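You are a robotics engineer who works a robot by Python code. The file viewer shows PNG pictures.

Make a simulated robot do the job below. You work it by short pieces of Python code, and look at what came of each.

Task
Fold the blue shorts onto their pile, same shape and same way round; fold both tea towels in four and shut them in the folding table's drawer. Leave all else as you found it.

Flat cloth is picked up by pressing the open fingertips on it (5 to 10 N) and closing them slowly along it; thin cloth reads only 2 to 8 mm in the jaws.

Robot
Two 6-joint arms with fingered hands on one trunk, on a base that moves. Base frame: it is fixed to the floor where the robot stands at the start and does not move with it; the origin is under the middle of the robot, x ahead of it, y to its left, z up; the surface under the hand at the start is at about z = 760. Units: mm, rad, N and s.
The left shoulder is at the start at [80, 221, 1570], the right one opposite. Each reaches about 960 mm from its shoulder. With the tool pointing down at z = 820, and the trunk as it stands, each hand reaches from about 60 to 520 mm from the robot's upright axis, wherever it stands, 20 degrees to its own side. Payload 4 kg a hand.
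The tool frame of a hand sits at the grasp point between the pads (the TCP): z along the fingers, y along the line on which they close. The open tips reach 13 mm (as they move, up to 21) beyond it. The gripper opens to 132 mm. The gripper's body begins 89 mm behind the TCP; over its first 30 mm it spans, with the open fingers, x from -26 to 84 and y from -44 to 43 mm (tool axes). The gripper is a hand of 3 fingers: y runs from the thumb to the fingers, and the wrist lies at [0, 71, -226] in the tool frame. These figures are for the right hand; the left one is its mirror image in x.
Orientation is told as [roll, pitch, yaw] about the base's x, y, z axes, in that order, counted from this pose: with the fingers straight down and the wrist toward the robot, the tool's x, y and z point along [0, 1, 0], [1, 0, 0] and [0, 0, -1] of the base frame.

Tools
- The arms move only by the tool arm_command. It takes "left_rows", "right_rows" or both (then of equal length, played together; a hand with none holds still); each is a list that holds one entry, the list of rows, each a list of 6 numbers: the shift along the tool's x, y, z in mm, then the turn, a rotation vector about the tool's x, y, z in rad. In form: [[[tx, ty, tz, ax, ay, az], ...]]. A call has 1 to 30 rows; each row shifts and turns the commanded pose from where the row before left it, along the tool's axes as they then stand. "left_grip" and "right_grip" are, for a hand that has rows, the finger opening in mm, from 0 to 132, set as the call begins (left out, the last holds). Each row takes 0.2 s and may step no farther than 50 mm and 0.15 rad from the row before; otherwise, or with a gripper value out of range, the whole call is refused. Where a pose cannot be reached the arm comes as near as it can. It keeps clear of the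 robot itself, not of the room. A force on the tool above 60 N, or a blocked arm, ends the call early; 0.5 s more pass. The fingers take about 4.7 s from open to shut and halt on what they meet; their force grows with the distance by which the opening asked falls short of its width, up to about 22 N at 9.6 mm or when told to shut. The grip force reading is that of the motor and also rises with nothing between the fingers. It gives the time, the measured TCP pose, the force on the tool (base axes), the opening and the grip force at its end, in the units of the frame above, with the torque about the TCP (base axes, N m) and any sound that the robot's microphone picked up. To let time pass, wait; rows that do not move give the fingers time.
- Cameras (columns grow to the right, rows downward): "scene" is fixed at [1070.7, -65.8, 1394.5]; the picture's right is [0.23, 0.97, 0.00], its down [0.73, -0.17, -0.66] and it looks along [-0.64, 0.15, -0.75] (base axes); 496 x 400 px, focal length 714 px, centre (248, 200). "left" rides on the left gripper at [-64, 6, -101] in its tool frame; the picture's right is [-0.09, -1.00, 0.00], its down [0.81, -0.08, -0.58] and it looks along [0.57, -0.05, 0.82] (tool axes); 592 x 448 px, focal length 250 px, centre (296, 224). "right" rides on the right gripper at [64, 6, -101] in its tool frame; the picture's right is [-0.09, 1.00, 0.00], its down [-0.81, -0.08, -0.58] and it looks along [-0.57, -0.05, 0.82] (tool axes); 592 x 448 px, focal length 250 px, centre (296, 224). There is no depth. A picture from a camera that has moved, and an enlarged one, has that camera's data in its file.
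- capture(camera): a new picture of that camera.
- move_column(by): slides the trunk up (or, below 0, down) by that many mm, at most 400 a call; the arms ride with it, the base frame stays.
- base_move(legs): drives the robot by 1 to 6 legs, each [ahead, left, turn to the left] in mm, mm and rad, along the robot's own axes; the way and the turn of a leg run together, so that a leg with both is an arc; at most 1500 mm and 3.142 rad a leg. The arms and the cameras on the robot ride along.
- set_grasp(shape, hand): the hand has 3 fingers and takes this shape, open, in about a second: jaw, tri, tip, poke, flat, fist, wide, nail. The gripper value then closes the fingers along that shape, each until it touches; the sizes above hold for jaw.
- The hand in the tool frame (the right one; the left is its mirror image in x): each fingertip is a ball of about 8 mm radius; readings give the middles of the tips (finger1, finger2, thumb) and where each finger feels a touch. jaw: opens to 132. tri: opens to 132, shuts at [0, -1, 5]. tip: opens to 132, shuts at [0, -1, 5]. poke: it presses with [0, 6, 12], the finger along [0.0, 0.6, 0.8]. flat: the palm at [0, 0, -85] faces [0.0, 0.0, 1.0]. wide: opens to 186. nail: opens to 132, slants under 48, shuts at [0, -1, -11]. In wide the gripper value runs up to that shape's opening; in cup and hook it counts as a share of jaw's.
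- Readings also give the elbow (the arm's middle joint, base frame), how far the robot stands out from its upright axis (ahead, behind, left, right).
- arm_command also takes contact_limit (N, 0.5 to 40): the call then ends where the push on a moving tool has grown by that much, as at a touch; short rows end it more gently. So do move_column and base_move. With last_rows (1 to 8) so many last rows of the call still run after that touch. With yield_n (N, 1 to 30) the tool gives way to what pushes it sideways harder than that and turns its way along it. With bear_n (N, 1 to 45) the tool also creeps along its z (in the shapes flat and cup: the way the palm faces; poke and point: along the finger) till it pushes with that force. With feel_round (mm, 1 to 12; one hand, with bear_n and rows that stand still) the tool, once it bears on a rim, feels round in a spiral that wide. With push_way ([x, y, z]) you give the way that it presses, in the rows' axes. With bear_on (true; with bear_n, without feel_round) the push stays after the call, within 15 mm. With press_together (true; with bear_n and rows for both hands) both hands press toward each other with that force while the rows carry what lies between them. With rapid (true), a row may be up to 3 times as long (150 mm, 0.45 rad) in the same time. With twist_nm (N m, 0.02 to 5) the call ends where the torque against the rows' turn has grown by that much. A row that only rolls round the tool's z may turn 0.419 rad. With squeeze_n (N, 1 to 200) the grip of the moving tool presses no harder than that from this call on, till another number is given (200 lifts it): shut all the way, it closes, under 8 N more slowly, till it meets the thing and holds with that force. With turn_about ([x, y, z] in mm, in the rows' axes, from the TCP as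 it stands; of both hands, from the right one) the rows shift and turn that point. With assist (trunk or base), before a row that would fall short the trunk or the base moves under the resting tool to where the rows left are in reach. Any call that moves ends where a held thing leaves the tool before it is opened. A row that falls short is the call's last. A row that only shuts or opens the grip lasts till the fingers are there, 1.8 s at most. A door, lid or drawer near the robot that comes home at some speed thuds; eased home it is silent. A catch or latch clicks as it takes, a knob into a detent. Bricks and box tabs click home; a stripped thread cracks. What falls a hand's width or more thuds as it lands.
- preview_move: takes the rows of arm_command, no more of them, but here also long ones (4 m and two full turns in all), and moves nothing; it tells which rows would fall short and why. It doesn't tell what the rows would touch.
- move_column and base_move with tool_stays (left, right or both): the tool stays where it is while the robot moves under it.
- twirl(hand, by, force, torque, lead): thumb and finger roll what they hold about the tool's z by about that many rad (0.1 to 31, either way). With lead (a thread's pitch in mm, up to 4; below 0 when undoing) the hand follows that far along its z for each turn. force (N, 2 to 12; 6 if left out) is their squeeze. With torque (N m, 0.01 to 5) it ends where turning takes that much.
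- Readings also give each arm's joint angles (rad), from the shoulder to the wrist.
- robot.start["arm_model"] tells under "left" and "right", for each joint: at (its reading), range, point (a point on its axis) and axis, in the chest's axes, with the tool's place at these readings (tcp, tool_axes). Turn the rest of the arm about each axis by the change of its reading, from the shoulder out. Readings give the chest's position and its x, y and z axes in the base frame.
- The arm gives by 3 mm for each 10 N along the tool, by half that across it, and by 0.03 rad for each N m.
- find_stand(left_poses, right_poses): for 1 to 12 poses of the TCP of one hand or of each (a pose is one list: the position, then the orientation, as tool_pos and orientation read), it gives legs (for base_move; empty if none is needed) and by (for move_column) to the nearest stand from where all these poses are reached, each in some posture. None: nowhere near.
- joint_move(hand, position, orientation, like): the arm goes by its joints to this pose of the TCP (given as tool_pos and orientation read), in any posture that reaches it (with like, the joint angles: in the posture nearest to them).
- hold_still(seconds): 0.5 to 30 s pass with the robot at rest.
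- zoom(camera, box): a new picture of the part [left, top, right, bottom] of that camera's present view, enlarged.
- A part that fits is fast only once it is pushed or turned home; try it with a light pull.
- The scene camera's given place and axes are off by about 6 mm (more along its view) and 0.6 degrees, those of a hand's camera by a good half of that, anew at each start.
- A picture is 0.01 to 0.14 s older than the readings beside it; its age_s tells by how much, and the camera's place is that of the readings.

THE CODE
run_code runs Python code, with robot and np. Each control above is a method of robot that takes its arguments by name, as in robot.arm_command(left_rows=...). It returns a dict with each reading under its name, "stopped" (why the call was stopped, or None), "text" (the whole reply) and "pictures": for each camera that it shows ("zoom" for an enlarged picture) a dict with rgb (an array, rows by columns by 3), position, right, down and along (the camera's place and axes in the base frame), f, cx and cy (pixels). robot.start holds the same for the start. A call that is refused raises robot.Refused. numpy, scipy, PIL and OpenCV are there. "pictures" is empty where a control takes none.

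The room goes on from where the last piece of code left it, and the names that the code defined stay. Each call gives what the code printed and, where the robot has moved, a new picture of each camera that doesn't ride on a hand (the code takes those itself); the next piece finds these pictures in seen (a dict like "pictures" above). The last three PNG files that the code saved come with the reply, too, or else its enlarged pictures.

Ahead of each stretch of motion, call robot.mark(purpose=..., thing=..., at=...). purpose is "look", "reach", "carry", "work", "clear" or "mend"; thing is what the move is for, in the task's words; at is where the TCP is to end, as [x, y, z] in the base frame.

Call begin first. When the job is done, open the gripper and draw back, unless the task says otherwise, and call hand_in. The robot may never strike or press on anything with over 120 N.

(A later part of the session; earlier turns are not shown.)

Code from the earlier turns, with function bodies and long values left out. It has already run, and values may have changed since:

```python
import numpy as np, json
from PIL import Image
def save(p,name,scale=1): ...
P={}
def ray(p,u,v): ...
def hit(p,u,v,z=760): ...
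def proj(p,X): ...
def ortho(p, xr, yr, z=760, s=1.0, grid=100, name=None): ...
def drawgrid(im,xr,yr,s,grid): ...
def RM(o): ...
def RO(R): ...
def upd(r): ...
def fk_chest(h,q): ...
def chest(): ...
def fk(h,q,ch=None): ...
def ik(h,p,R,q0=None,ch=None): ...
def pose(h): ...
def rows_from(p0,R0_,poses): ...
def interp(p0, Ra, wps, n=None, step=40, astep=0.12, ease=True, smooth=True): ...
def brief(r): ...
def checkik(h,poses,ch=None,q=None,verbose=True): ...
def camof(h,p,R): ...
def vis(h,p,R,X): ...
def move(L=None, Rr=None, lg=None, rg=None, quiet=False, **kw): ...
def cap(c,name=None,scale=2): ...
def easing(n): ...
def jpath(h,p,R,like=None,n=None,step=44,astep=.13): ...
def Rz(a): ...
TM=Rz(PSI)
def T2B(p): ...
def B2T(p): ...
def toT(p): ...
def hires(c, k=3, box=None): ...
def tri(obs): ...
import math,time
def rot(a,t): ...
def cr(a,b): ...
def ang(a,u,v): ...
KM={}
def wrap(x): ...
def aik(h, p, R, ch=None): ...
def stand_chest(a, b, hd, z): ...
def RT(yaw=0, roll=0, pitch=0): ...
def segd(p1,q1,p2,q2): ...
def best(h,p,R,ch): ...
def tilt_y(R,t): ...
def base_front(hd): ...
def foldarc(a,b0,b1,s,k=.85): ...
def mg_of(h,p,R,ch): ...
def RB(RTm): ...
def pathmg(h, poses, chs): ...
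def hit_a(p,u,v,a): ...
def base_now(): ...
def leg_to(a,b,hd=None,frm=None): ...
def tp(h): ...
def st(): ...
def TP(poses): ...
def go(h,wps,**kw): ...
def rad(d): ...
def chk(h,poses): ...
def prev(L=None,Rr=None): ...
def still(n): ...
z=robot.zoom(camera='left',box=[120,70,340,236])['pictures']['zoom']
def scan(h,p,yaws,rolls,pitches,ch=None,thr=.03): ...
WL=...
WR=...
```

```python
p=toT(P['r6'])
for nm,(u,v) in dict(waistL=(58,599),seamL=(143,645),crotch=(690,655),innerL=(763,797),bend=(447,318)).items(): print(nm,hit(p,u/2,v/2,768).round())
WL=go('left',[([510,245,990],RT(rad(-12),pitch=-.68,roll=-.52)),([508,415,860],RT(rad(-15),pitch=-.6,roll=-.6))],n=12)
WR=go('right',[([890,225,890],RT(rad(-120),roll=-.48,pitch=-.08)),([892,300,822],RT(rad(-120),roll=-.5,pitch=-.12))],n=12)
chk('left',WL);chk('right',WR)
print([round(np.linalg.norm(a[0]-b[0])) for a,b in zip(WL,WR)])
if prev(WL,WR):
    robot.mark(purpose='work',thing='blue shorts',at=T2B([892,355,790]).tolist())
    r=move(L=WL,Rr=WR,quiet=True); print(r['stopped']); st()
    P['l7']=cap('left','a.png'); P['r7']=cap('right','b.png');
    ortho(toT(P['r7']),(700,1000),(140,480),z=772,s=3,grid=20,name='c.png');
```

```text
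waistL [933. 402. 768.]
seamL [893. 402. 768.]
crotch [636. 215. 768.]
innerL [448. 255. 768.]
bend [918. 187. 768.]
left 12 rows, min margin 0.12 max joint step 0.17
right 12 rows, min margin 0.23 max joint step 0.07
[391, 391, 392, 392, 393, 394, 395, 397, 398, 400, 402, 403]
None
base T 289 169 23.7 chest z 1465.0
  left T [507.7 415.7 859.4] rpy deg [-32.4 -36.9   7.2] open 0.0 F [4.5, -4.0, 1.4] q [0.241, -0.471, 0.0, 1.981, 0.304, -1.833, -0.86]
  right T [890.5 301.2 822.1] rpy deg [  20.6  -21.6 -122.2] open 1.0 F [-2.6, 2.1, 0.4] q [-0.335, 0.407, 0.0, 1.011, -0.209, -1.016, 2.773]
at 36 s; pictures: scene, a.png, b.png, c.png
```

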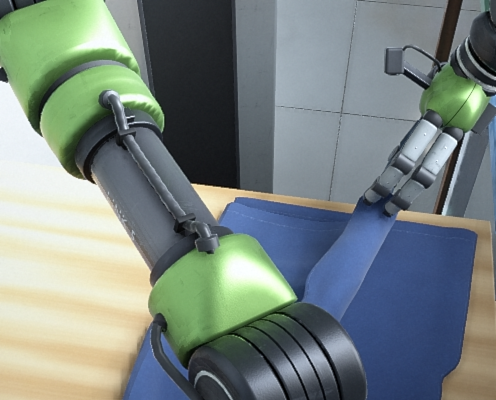

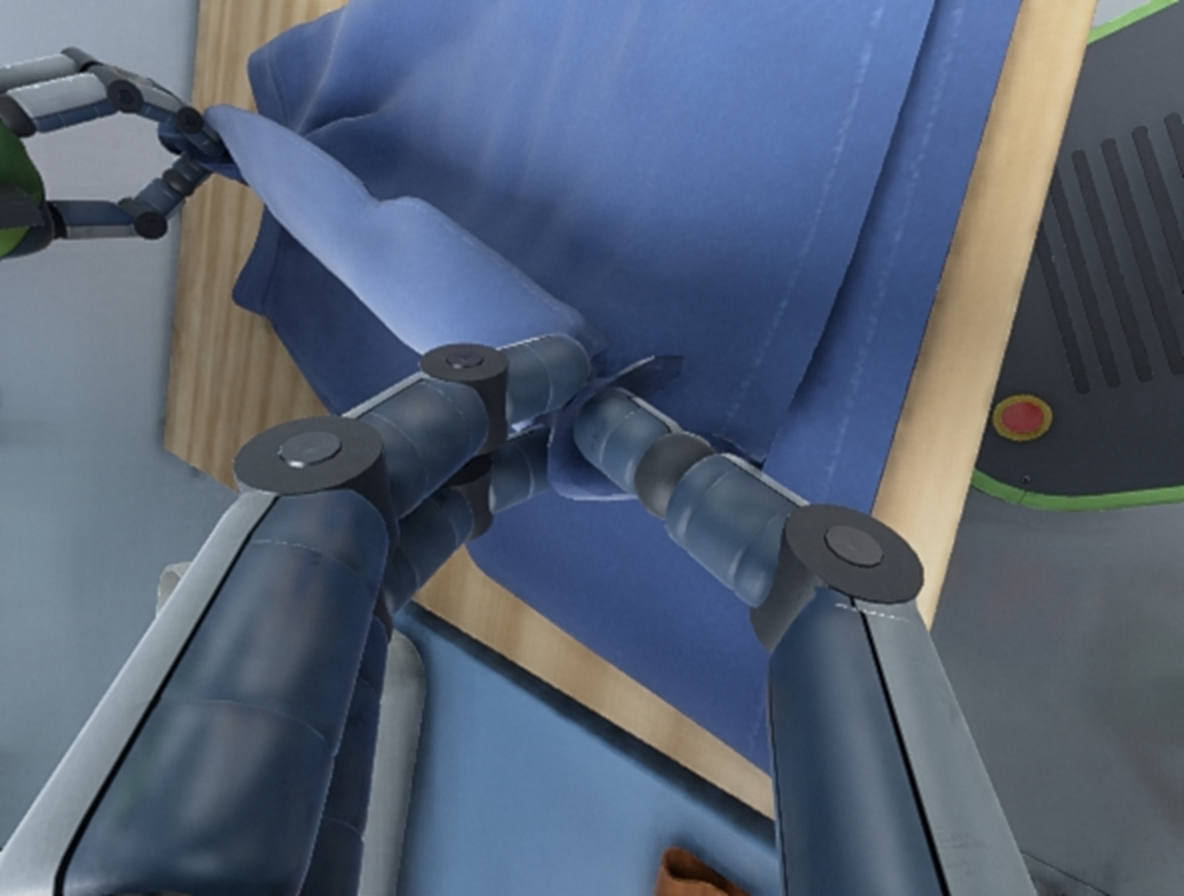

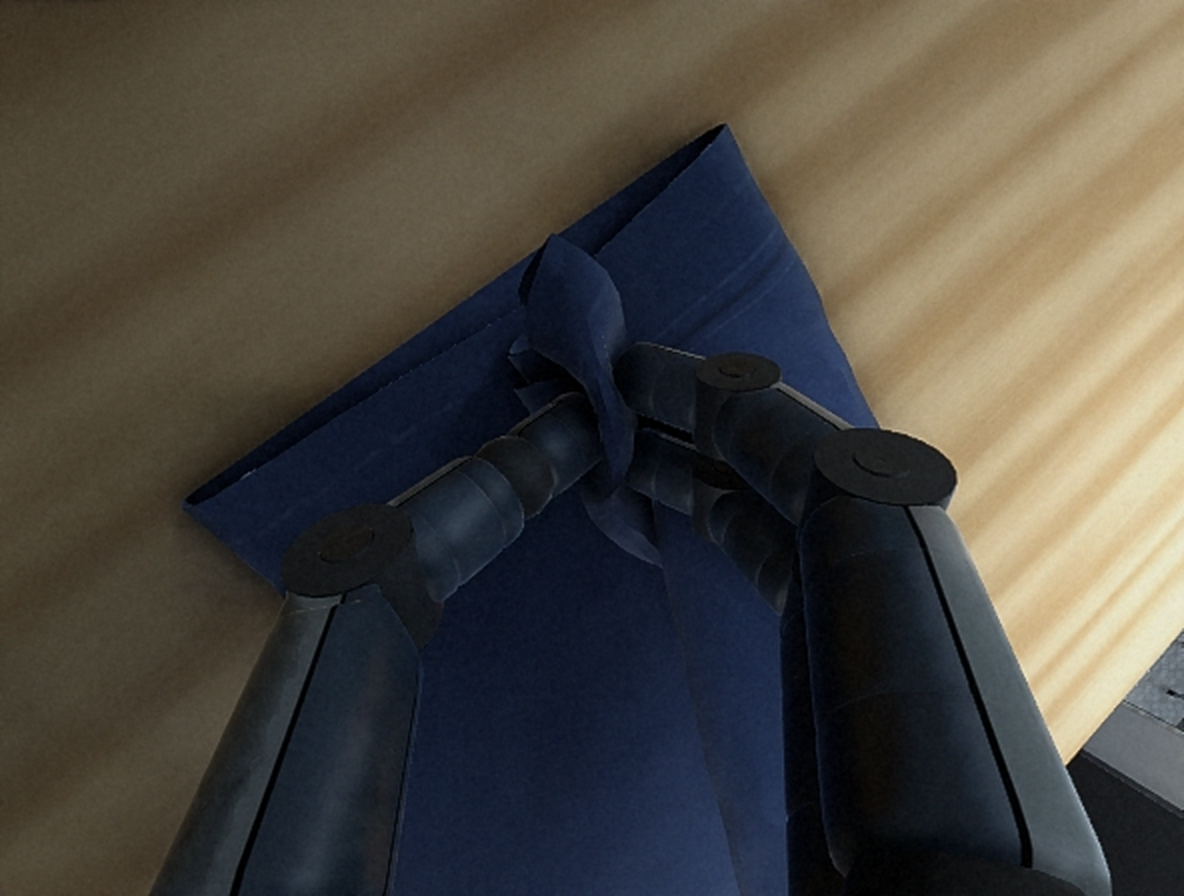

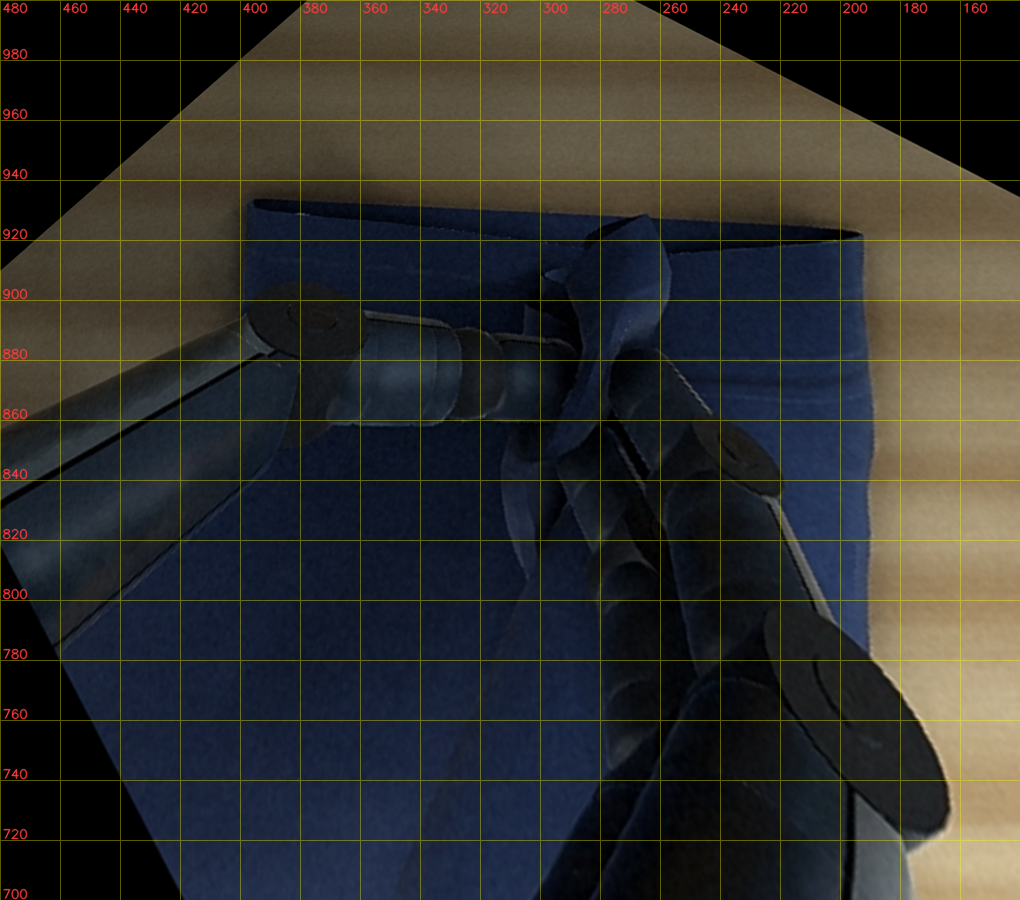

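```python
WL=go('left',[([524,492,803],RT(rad(-15),pitch=-.55,roll=-.75))],n=7)
WR=go('right',[([893,346,797],RT(rad(-120),roll=-.42,pitch=-.15))],n=7)
chk('left',WL);chk('right',WR)
print([round(np.linalg.norm(a[0]-b[0])) for a,b in zip(WL,WR)])
if prev(WL,WR):
    r=move(L=WL,Rr=WR,quiet=True); print(r['stopped']); st()
    P['l8']=cap('left','a.png'); P['r8']=cap('right','b.png');
    ortho(toT(P['r8']),(700,1000),(140,480),z=775,s=3,grid=20,name='c.png');
```

```text
left 7 rows, min margin 0.11 max joint step 0.08
right 7 rows, min margin 0.15 max joint step 0.04
[401, 400, 399, 398, 397, 397, 397]
left hand would fall short: row 2, 3, 4, 5, 6, 7 (row 2: the arm would meet the robot's body; short by 10.0 mm and 0.017 rad; another posture of the arm reaches the last pose; with assist the robot looks for a place from which the rows are in reach)
left fingertips at the last pose, as now bent (base frame): [[680.0, 222.0, 811.0], [694.0, 239.0, 800.0], [674.0, 236.0, 799.0]]
right fingertips at the last pose, as now bent (base frame): [[953.0, -68.0, 799.0], [938.0, -50.0, 793.0], [959.0, -48.0, 793.0]]
at 36 s; pictures: scene
```

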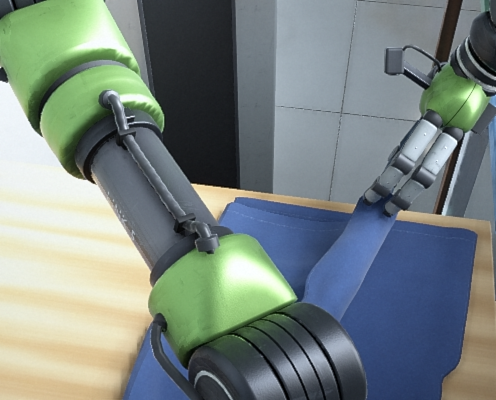

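```python
done=False
for yaw,pt,ro in[(-25,-.4,-.75),(-30,-.3,-.75),(-30,-.25,-.65),(-30,-.25,-.5)]:
    WL=go('left',[([524,492,803],RT(rad(yaw),pitch=pt,roll=ro))],n=7)
    chk('left',WL)
    if prev(WL,WR): done=True; print(yaw,pt,ro); break
if done:
    r=move(L=WL,Rr=WR,quiet=True); print(r['stopped']); st()
    P['l8']=cap('left','a.png'); P['r8']=cap('right','b.png');
    ortho(toT(P['r8']),(700,1000),(140,480),z=775,s=3,grid=20,name='c.png');
```

```text
left 7 rows, min margin 0.1 max joint step 0.08
-25 -0.4 -0.75
None
base T 289 169 23.7 chest z 1465.0
  left T [523.  492.6 803.6] rpy deg [-36.3 -33.1  -4.7] open 0.0 F [4.1, -4.3, 1.1] q [0.38, -0.147, 0.0, 1.555, 0.143, -1.906, -1.253]
  right T [893.6 346.  796.9] rpy deg [  19.7  -16.8 -121.2] open 1.0 F [-1.3, 2.6, -0.3] q [-0.377, 0.497, 0.0, 0.791, -0.22, -0.82, 2.855]
at 38 s; pictures: scene, a.png, b.png, c.png
```

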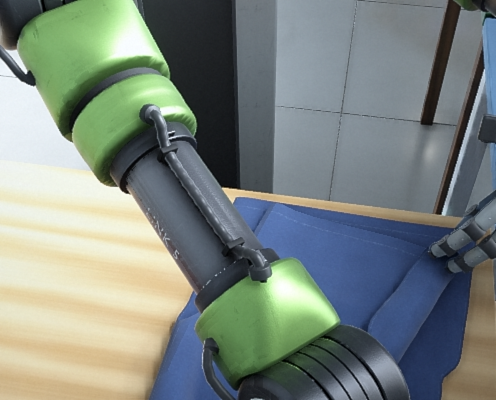

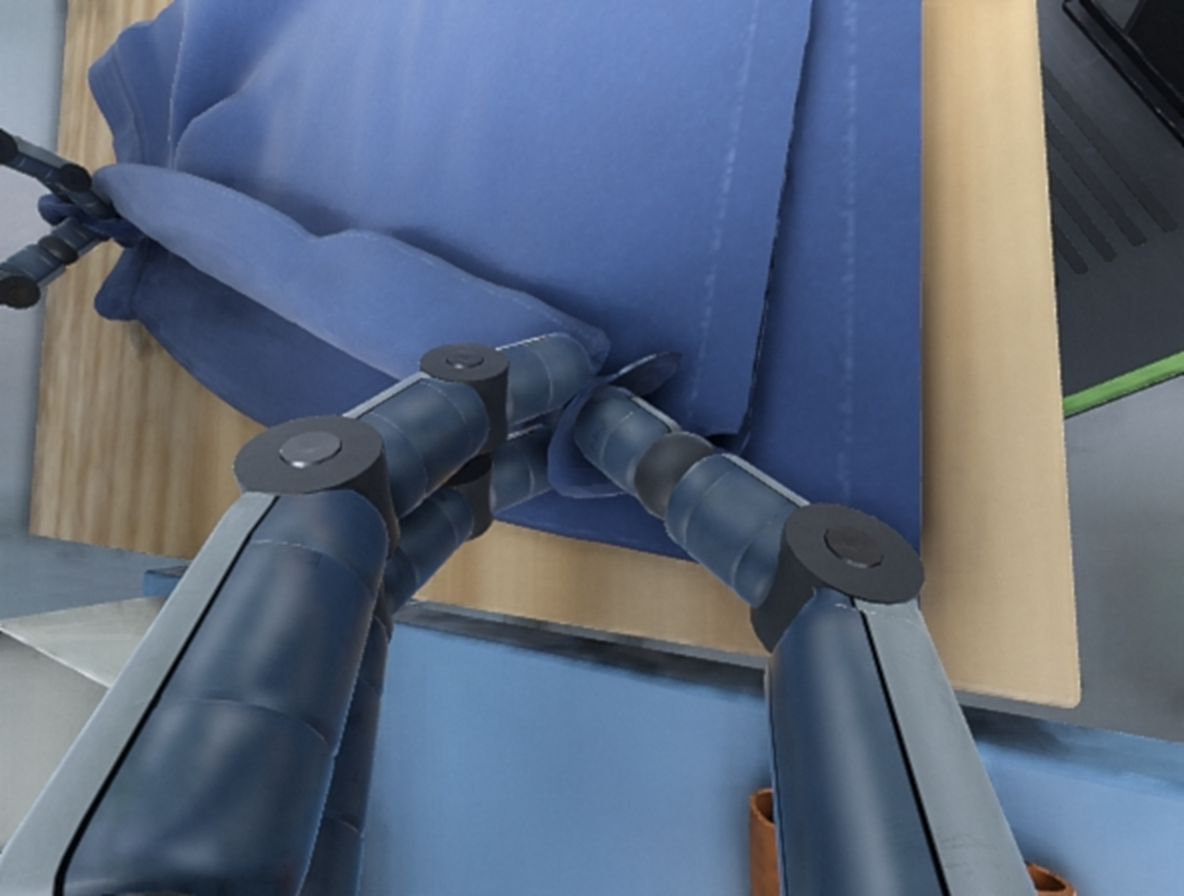

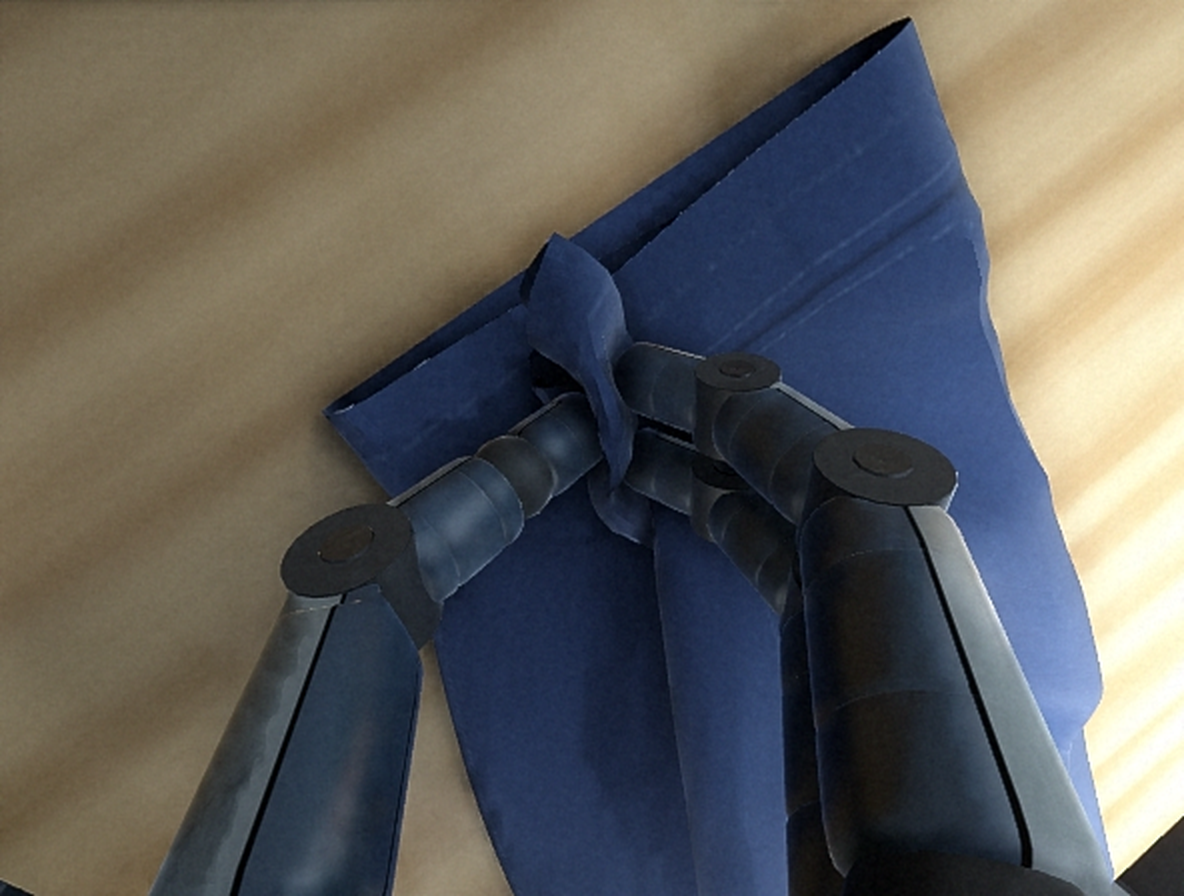

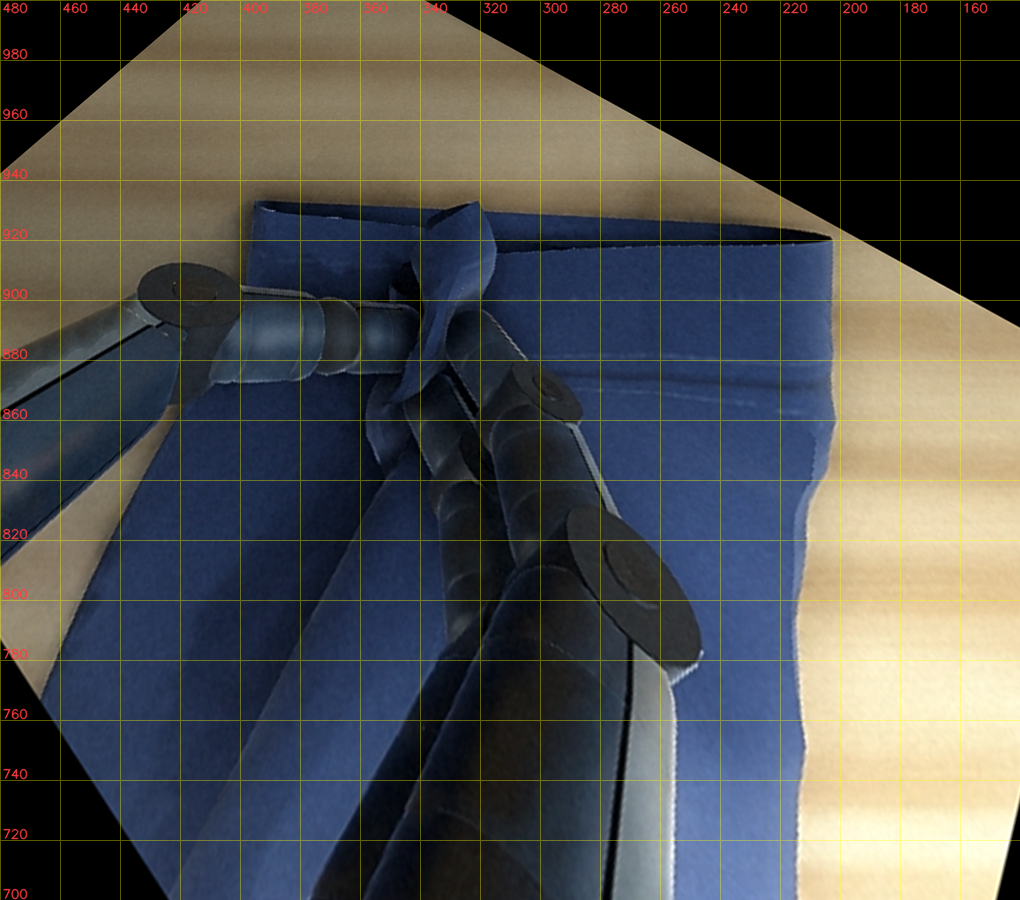

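```python
pl,Rl=tp('left'); pr,Rr_=tp('right')
WL=TP([(pl+np.array([0,2.5,.5])*k,Rl) for k in range(1,6)]); WL+=TP(interp(pl+[0,12.5,2.5],Rl,[(np.array([535,528,850.]),RT(rad(-20),pitch=-.45,roll=-.55)),(np.array([570,510,930.]),RT(rad(-5),pitch=-.6,roll=-.2))],n=7))
WR=TP([(pr+np.array([0,2.5,.5])*k,Rr_) for k in range(1,6)]); WR+=TP(interp(pr+[0,12.5,2.5],Rr_,[(np.array([893,380,840.]),RT(rad(-118),pitch=-.15,roll=-.35)),(np.array([890,330,920.]),RT(rad(-100),pitch=-.1,roll=-.1))],n=7))
chk('left',WL);chk('right',WR)
if prev(WL,WR):
    robot.mark(purpose='clear',thing='blue shorts',at=T2B([890,330,920]).tolist())
    r=move(L=WL,Rr=WR,lg=50,rg=50,quiet=True); print(r['stopped']); st()
    P['l9']=cap('left','a.png'); P['r9']=cap('right','b.png');
    ortho(toT(P['r9']),(400,1000),(140,580),z=775,s=2,grid=20,name='c.png');
```

```text
left 12 rows, min margin -0.0 max joint step 0.14
right 12 rows, min margin 0.12 max joint step 0.16
None
base T 289 169 23.7 chest z 1464.9
  left T [569.8 508.8 929.8] rpy deg [-10.1 -34.3   1.8] open 50.8 F [2.0, -0.6, 0.7] q [0.143, -0.29, 0.0, 2.143, 0.07, -2.011, -0.613]
  right T [890.4 327.8 920. ] rpy deg [  6.8  -4.3 -99.5] open 50.2 F [-0.2, 0.4, 0.6] q [-0.19, 0.297, 0.0, 1.478, 0.379, -1.265, 2.278]
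at 44 s; pictures: scene, a.png, b.png, c.png
```

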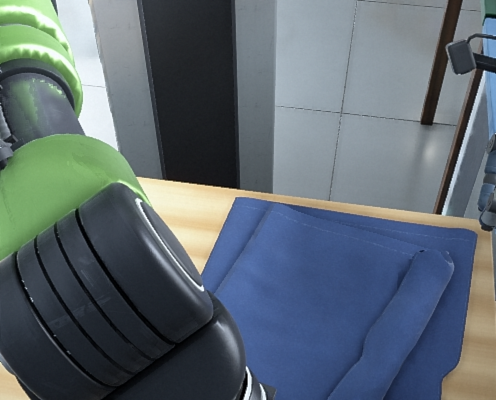

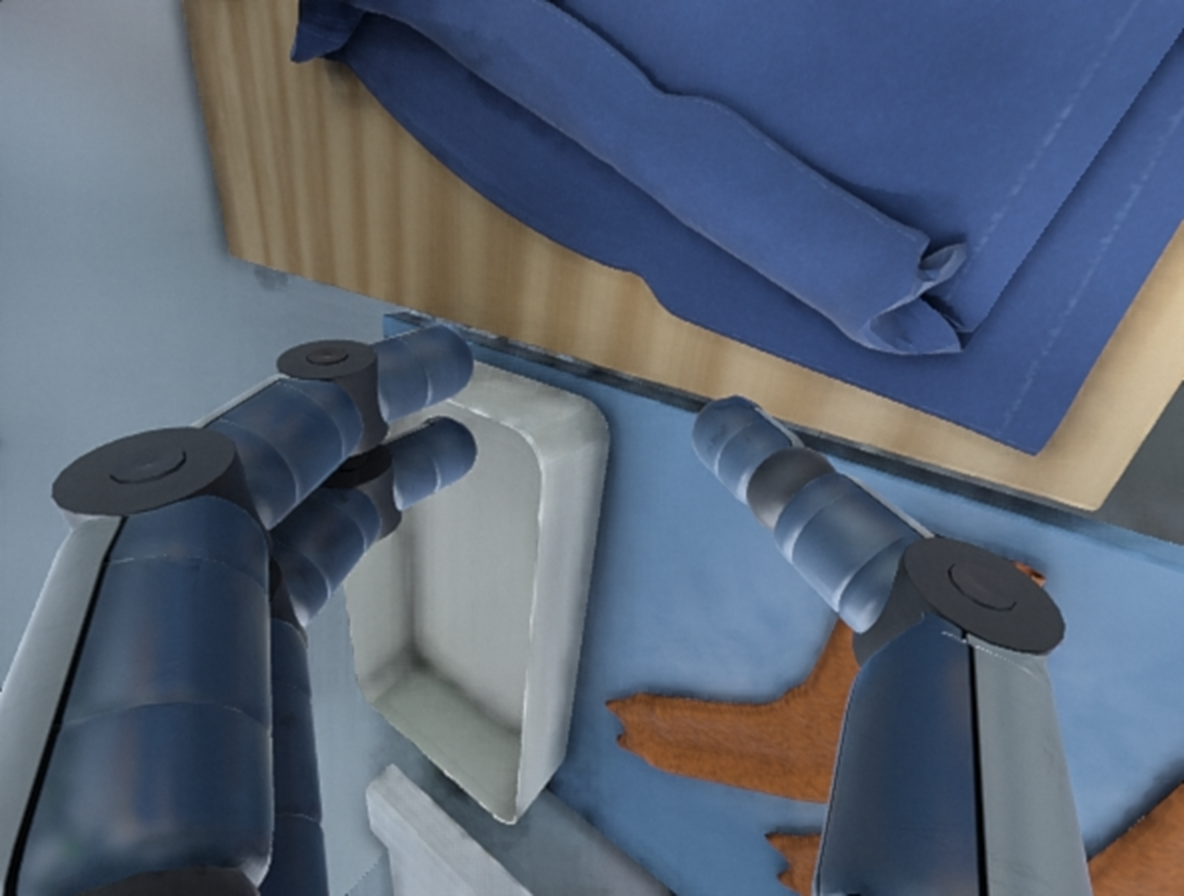

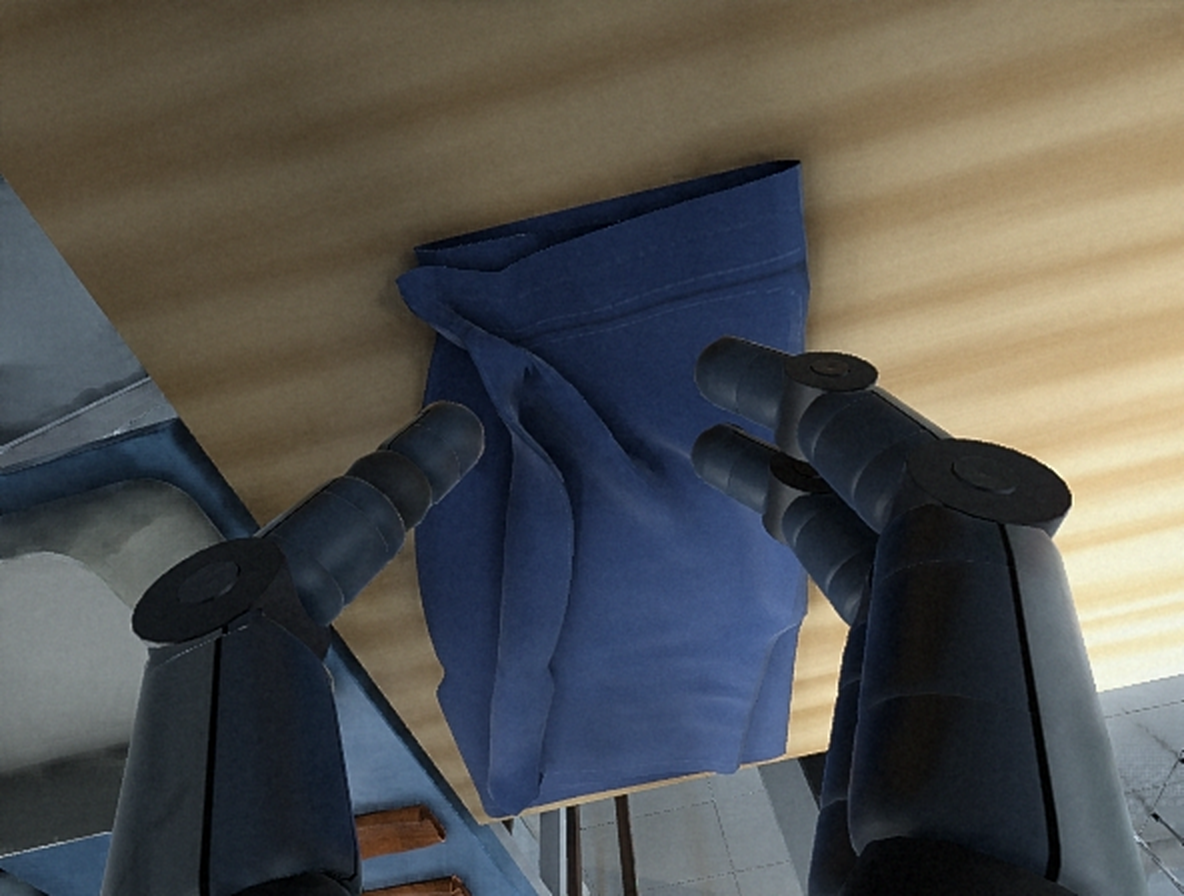

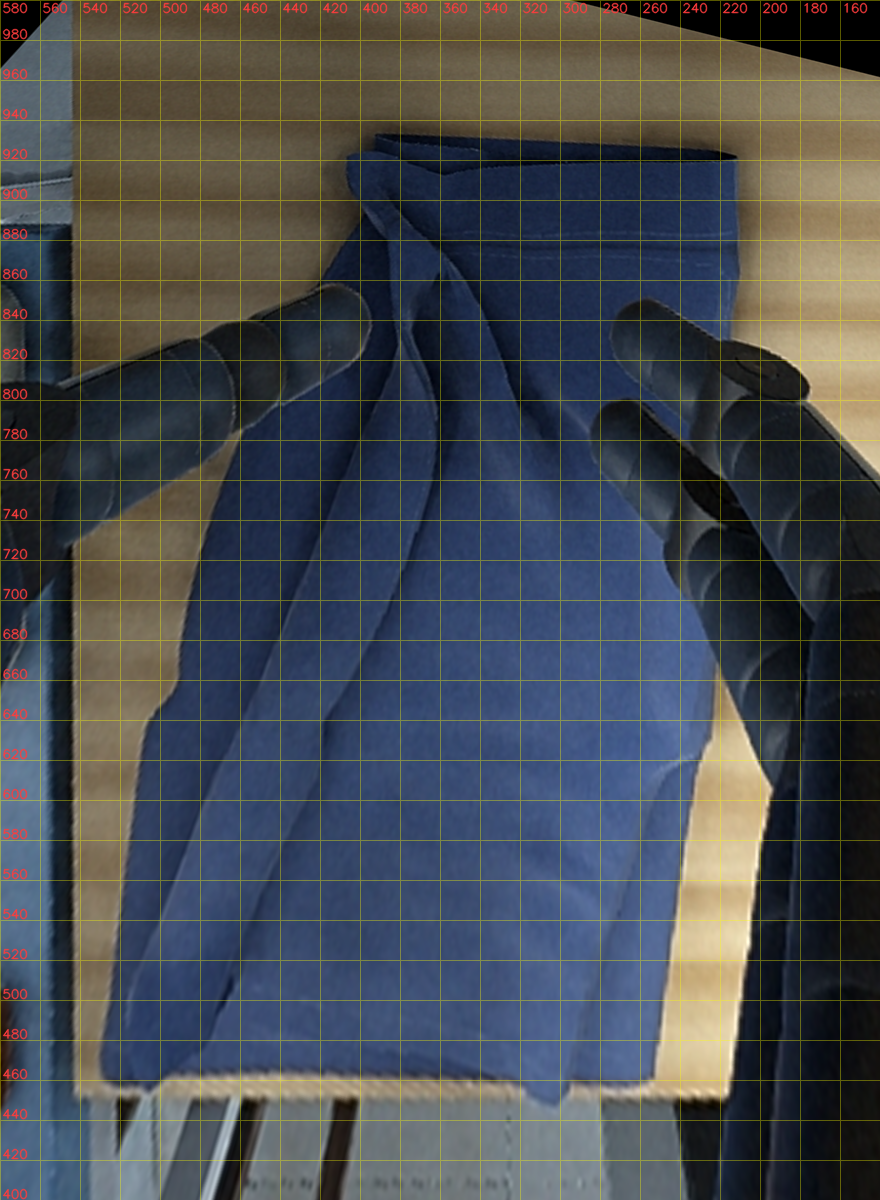

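```python
ortho(toT(P['l9']),(420,960),(300,580),z=783,s=2,grid=20,name='a.png');
ortho(toT(P['r9']),(420,960),(180,580),z=783,s=2,grid=20,name='b.png');
print(tri([(toT(P['l9']),662/2,93/2),(toT(P['r9']),549/2,667/2)]))
print(tri([(toT(P['l9']),637/2,273/2),(toT(P['r9']),441/2,667/2)]))
z=robot.zoom(camera='right',box=[170,60,430,256])['pictures']['zoom']; im=np.asarray(z['rgb']).astype(float); Image.fromarray((255*(im/255)**.6).astype('uint8')).resize((1184,896),Image.LANCZOS).save('c.png')
```

```text
(array([643.61670034, 413.50656141, 780.37445157]), [2.1, 2.1])
(array([652.22508295, 495.30050706, 764.2676067 ]), [3.3, 3.3])
at 44 s; pictures: a.png, b.png, c.png
```

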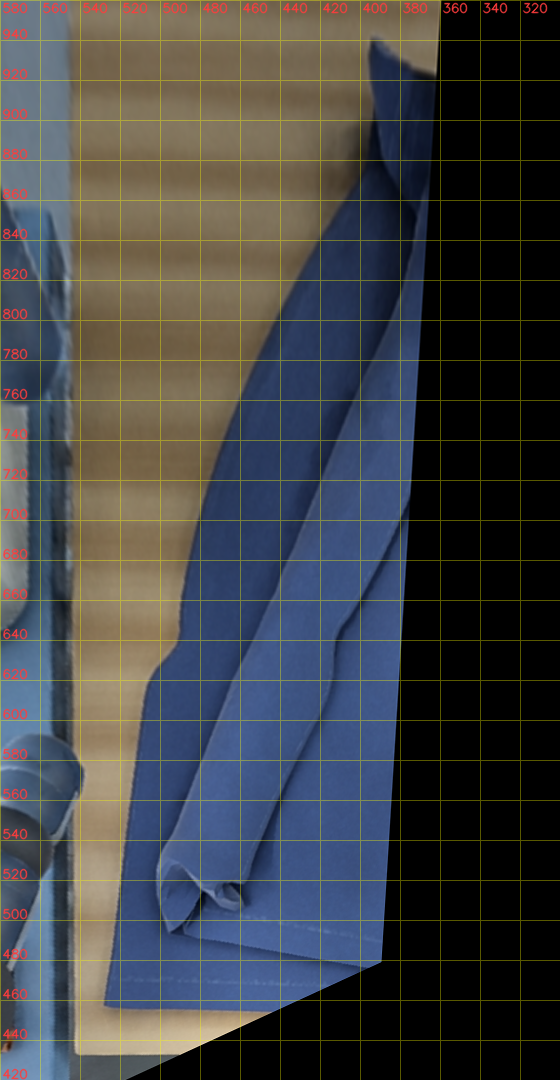

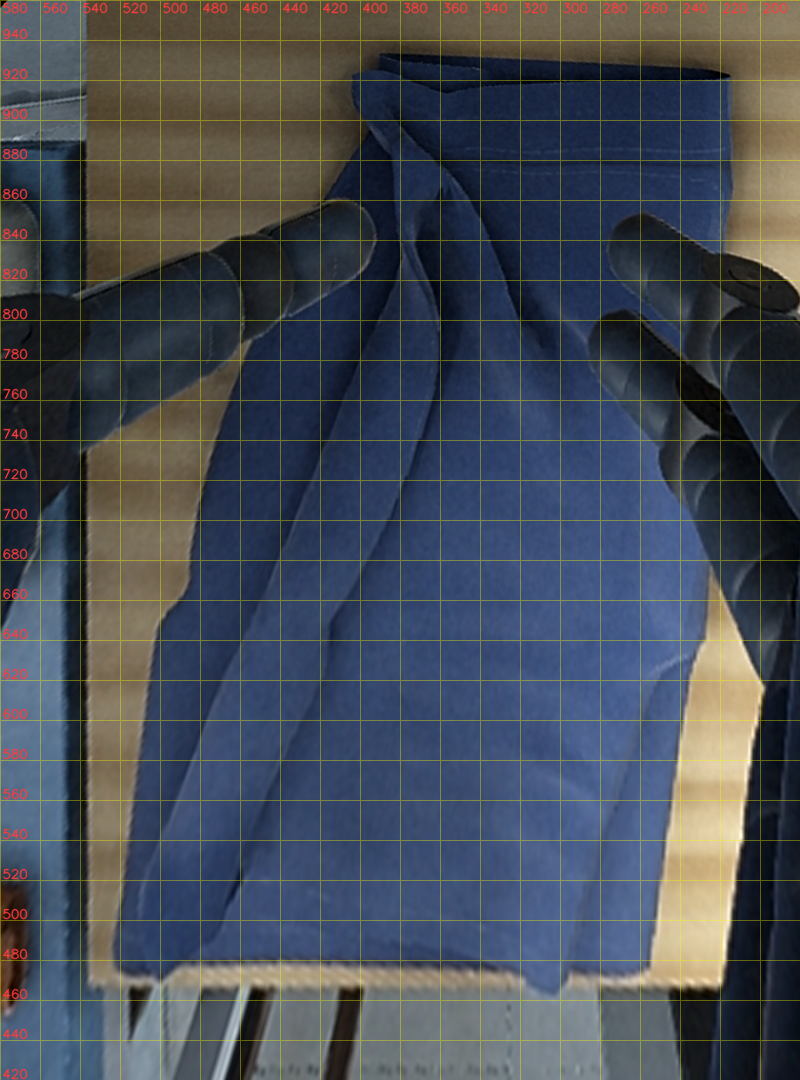

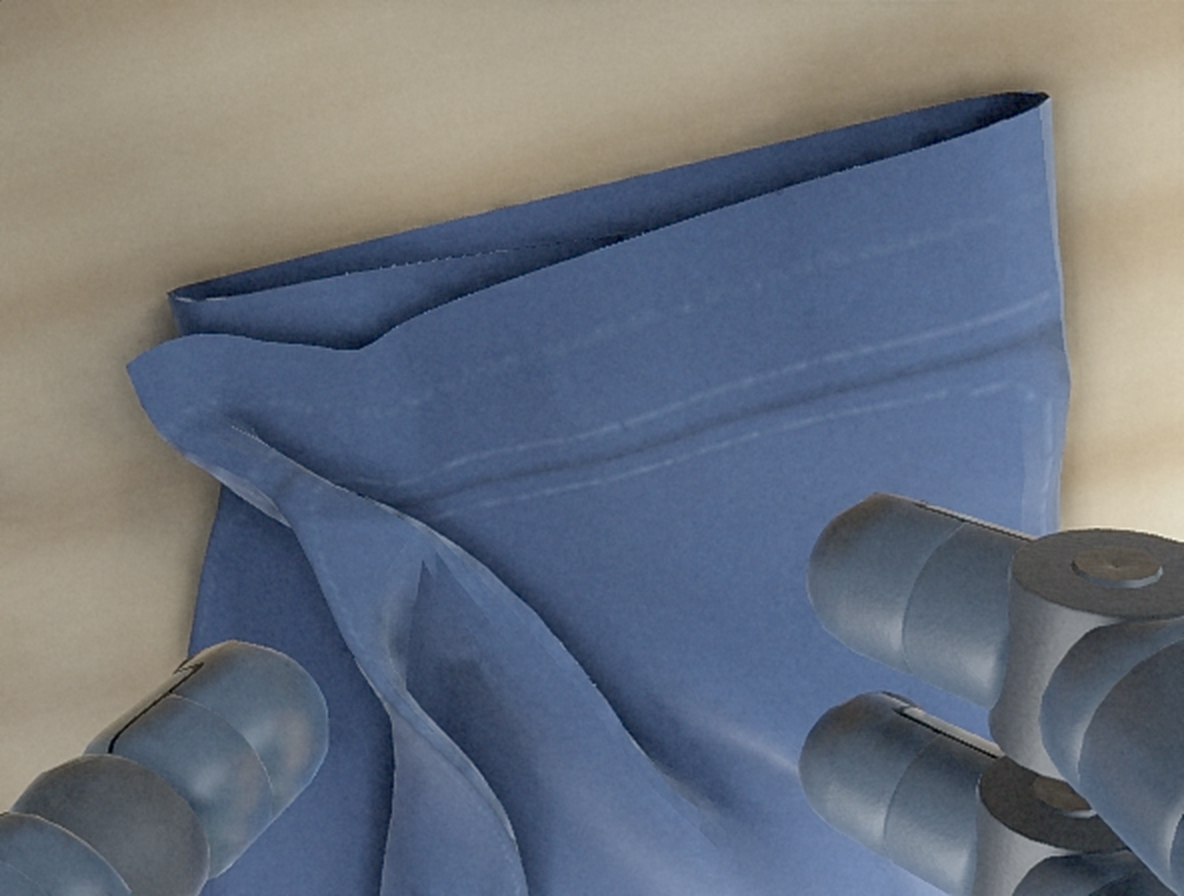

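```python
Rb=RT(rad(-20))@rot((0,1,0),.4)@rot((1,0,0),.0)
Rb=rot((math.sin(rad(20)),math.cos(rad(20)),0),-.0375)@Rb
tips=np.array([[-11.8,73.5,4.4],[12,74.3,5.1],[0,-74.8,4.1]]); print((tips@Rb.T).round(1))
zb=770-((tips@Rb.T)[:,2].min()-8); print(zb)
n_=np.array([.346,.938,0]); c0=np.array([640,414,zb])
WL=go('left',[(c0-45*n_+[-10,0,60],rot((0,1,0),-.15)@Rb),(c0-34*n_+[0,0,4],Rb)],n=11)
WL+=TP([(c0+s*n_+[0,0,dz],Rb) for s,dz in[(-26,0),(-14,0),(0,0),(14,0),(28,1),(42,3),(56,5),(70,6),(84,7),(98,9),(112,15),(124,30)]])
WL+=TP(interp(c0+124*n_+[0,0,30],Rb,[(np.array([710,510,890.]),RT(rad(5),pitch=-.3,roll=.2))],n=5))
WR=go('right',[([905,225,915],RT(rad(-90)))],n=8)
chk('left',WL);chk('right',WR)
if prev(WL,WR):
    robot.mark(purpose='mend',thing='blue shorts',at=T2B(c0+124*n_).tolist())
    r=move(L=WL,Rr=WR,lg=132,quiet=True); print(r['stopped']); st()
    P['l10']=cap('left','a.png'); P['r10']=cap('right','b.png');
```

```text
[[ 66.2 -33.8  -5.9]
 [ 74.2 -13.1   2.8]
 [-69.6  27.   -6.6]]
784.5780377647606
left 28 rows, min margin -0.13 max joint step 0.18
right 8 rows, min margin 0.5 max joint step 0.05
left hand would fall short: row 4, 5, 6, 7, 9, 27, 28 (row 4: joint 5 at its end (1 is at the shoulder); short by 25.0 mm and 0.105 rad; the last pose is in reach with the trunk moved by 50.0 mm; with assist the robot looks for a place from which the rows are in reach)
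left fingertips at the last pose, as now bent (base frame): [[884.0, 154.0, 894.0], [891.0, 176.0, 898.0], [828.0, 189.0, 877.0]]
right fingertips at the last pose, as now bent (base frame): [[915.0, -197.0, 910.0], [893.0, -187.0, 910.0], [932.0, -131.0, 911.0]]
at 44 s; pictures: scene
```

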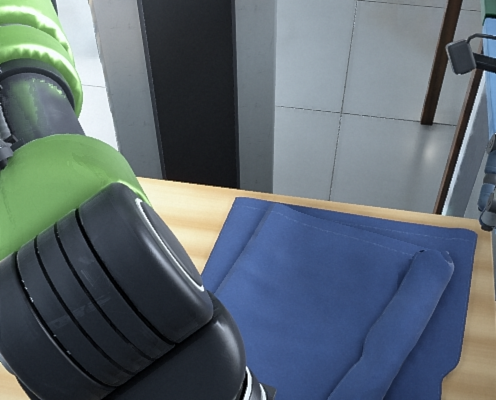

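```python
WL=go('left',[(c0-42*n_+[-15,0,62],rot((0,1,0),-.36)@Rb),(c0-34*n_+[0,0,4],rot((0,1,0),-.02)@Rb)],n=13)
WL+=TP([(c0+s*n_+[0,0,dz],Rb) for s,dz in[(-26,0),(-14,0),(0,0),(14,0),(28,1),(42,3),(56,5),(70,6),(84,7),(98,9),(112,15)]])
Rb2=rot((0,1,0),-.12)@Rb
WL+=TP([(c0+124*n_+[0,0,32],Rb2)])
WL+=TP(interp(c0+124*n_+[0,0,32],Rb2,[(np.array([710,510,890.]),RT(rad(0),pitch=-.42,roll=.2))],n=5))
chk('left',WL);chk('right',WR)
if prev(WL,WR):
    robot.mark(purpose='mend',thing='blue shorts',at=T2B(c0+124*n_).tolist())
    r=move(L=WL,Rr=WR,lg=132,quiet=True); print(r['stopped']); st()
    P['l10']=cap('left','a.png'); P['r10']=cap('right','b.png');
```

```text
left 30 rows, min margin -0.04 max joint step 0.18
right 8 rows, min margin 0.5 max joint step 0.05
left hand would fall short: row 11, 12 (row 11: joint 5 at its end (1 is at the shoulder); short by 14.0 mm and 0.087 rad; another posture of the arm reaches the last pose; with assist the robot looks for a place from which the rows are in reach)
left fingertips at the last pose, as now bent (base frame): [[880.0, 151.0, 897.0], [890.0, 173.0, 902.0], [831.0, 192.0, 873.0]]
right fingertips at the last pose, as now bent (base frame): [[915.0, -197.0, 910.0], [893.0, -187.0, 910.0], [932.0, -131.0, 911.0]]
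at 44 s; pictures: scene
```

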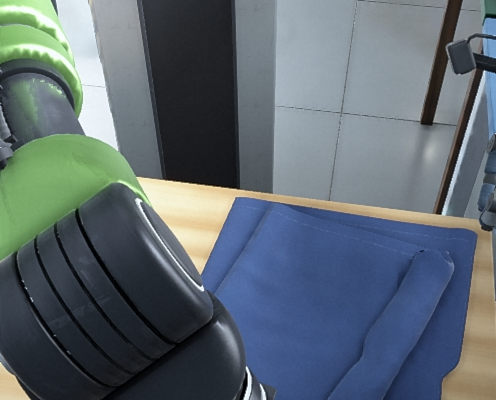

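```python
def relieve(h,poses,thr=.05,verbose=True):
    out=[];used=[]
    for p,R in poses:
        t=0; Rn=R
        for it in range(30):
            s=aik(h,p,Rn)
            if not s: break
            q=s[0][0]; m=2.00713+q[5]
            if m>=thr-1e-3: break
            # turn about the wrist-pitch axis
            E,W=s[0][2],s[0][3]; ax=np.cross(W-E,Rn@KM[h]['Rt'].T@(-KM[h]['A'][6])); ax/=np.linalg.norm(ax)
            d=min(.05,thr-m+.002); Rn=rot(ax,-d)@Rn; t+=d
        out.append((p,Rn)); used.append(round(t,2))
    if verbose and max(used)>0: print(h,'lean added',used)
    return out
WL2=relieve('left',WL,thr=.03)
chk('left',WL2)
if prev(WL2,WR):
    robot.mark(purpose='mend',thing='blue shorts',at=T2B(c0+124*n_).tolist())
    print([round(2.00713+aik('left',*w)[0][0][5],2) for w in WL2])
```

```text
left lean added [np.float64(0.01), 0, 0, 0, 0, 0, 0, 0, np.float64(0.01), np.float64(0.04), np.float64(0.07), np.float64(0.09), np.float64(0.09), np.float64(0.09), np.float64(0.07), np.float64(0.05), np.float64(0.03), np.float64(0.01), 0, 0, 0, 0, 0, 0, 0, 0, 0, 0, np.float64(0.01), np.float64(0.02)]
left 30 rows, min margin 0.03 max joint step 0.18
[np.float64(0.03), np.float64(0.06), np.float64(0.09), np.float64(0.1), np.float64(0.09), np.float64(0.07), np.float64(0.06), np.float64(0.05), np.float64(0.03), np.float64(0.03), np.float64(0.03), np.float64(0.03), np.float64(0.03), np.float64(0.03), np.float64(0.03), np.float64(0.03), np.float64(0.03), np.float64(0.03), np.float64(0.03), np.float64(0.05), np.float64(0.06), np.float64(0.08), np.float64(0.09), np.float64(0.09), np.float64(0.14), np.float64(0.13), np.float64(0.09), np.float64(0.06), np.float64(0.03), np.float64(0.03)]
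at 44 s; pictures: scene
```

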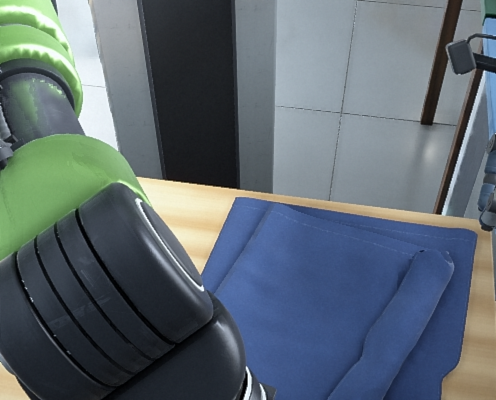

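```python
def mkb(roll):
    R=RT(rad(-20))@rot((0,1,0),roll); d=(tips@R.T)[:,2]; t=(d[2]-min(d[0],d[1]))/149
    return rot((math.sin(rad(20)),math.cos(rad(20)),0),-t)@R
def bpose(s,dz,roll):
    R=mkb(roll); z=770-((tips@R.T)[:,2].min()-8); return (np.array([640,414,z+dz])+s*n_,R)
sw=[bpose(*x) for x in [(-34,3,.08),(-26,0,.1),(-14,0,.15),(0,0,.22),(14,0,.28),(28,1,.35),(42,3,.4),(56,5,.4),(70,6,.4),(84,7,.4),(98,9,.4),(112,15,.4)]]
print([round(2.00713+aik('left',*w)[0][0][5],2) for w in TP(sw)])
WL=relieve('left',go('left',[(sw[0][0]+[-15,-8,60],rot((0,1,0),-.3)@sw[0][1]),sw[0]],n=13)[:-1],thr=.02)+TP(sw)
e=(sw[-1][0]+12*n_+[0,0,18],rot((0,1,0),-.12)@sw[-1][1])
WL+=relieve('left',TP([e]+interp(*e,[(np.array([710,510,890.]),RT(rad(0),pitch=-.42,roll=.2))],n=5)),thr=.02)
chk('left',WL)
if prev(WL,WR):
    robot.mark(purpose='mend',thing='blue shorts',at=T2B(e[0]).tolist())
    r=move(L=WL,Rr=WR,lg=132,quiet=True); print(r['stopped']); st()
    P['l10']=cap('left','a.png'); P['r10']=cap('right','b.png');
```

```text
[np.float64(-0.08), np.float64(-0.06), np.float64(-0.05), np.float64(-0.03), np.float64(-0.01), np.float64(0.02), np.float64(0.03), np.float64(0.04), np.float64(0.06), np.float64(0.07), np.float64(0.09), np.float64(0.09)]
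left lean added [np.float64(0.02), np.float64(0.0), 0, np.float64(0.01), np.float64(0.02), np.float64(0.03), np.float64(0.04), np.float64(0.05), np.float64(0.08), np.float64(0.1), np.float64(0.12), np.float64(0.13)]
left lean added [0, 0, 0, 0, 0, np.float64(0.01)]
left 30 rows, min margin -0.08 max joint step 0.18
left hand would fall short: row 13, 14, 15, 16 (row 13: joint 5 at its end (1 is at the shoulder); short by 3.0 mm and 0.122 rad; another posture of the arm reaches the last pose; with assist the robot looks for a place from which the rows are in reach)
left fingertips at the last pose, as now bent (base frame): [[880.0, 151.0, 898.0], [890.0, 173.0, 903.0], [831.0, 192.0, 874.0]]
right fingertips at the last pose, as now bent (base frame): [[915.0, -197.0, 910.0], [893.0, -187.0, 910.0], [932.0, -131.0, 911.0]]
at 44 s; pictures: scene
```

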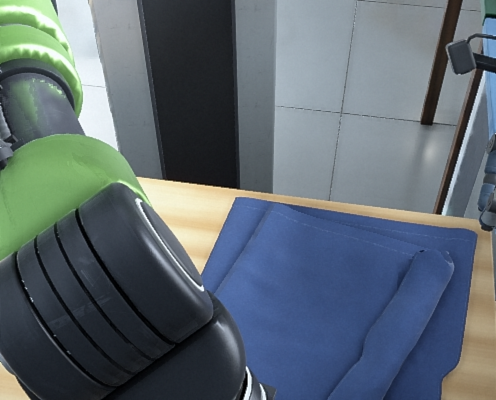

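```python
def mkb(roll,yaw=-28):
    R=RT(rad(yaw))@rot((0,1,0),roll); d=(tips@R.T)[:,2]; t=(d[2]-min(d[0],d[1]))/149
    return rot((math.sin(rad(-yaw)),math.cos(rad(-yaw)),0),-t)@R
sw=[bpose(*x) for x in [(-40,3,.6),(-28,0,.6),(-14,0,.6),(0,0,.58),(14,0,.55),(28,1,.52),(42,3,.5),(56,5,.48),(70,6,.45),(84,7,.42),(98,9,.4),(112,15,.4)]]
print([float(round(2.00713+aik('left',*w)[0][0][5],2)) for w in TP(sw)])
WL=relieve('left',go('left',[(sw[0][0]+[-15,-8,60],rot((0,1,0),-.25)@sw[0][1]),sw[0]],n=13)[:-1],thr=.02)+TP(sw)
e=(sw[-1][0]+12*n_+[0,0,18],rot((0,1,0),-.12)@sw[-1][1])
WL+=relieve('left',TP([e]+interp(*e,[(np.array([710,510,890.]),RT(rad(-5),pitch=-.42,roll=.2))],n=5)),thr=.02)
chk('left',WL)
if prev(WL,WR):
    robot.mark(purpose='mend',thing='blue shorts',at=T2B(e[0]).tolist())
    r=move(L=WL,Rr=WR,lg=132,quiet=True); print(r['stopped']); st()
    P['l10']=cap('left','a.png'); P['r10']=cap('right','b.png');
```

```text
[-0.0, 0.02, 0.04, 0.06, 0.08, 0.09, 0.1, 0.11, 0.13, 0.14, 0.15, 0.15]
left lean added [np.float64(0.01), 0, 0, 0, 0, np.float64(0.01), np.float64(0.03), np.float64(0.04), np.float64(0.05), np.float64(0.06), np.float64(0.06), np.float64(0.05)]
left 30 rows, min margin -0.0 max joint step 0.18
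None
base T 289 169 23.7 chest z 1464.9
  left T [710.6 509.3 890.2] rpy deg [ 14.5 -22.6 -10.4] open 131.9 F [0.6, 0.3, 0.3] q [-0.288, 0.077, 0.0, 1.681, -0.307, -1.984, -0.271]
  right T [904.7 224.9 915. ] rpy deg [ -0.1  -0.2 -90.6] open 50.2 F [-0.3, 0.2, -0.4] q [0.087, 0.257, 0.0, 1.513, 0.649, -1.511, 1.96]
at 50 s; pictures: scene, a.png, b.png
```

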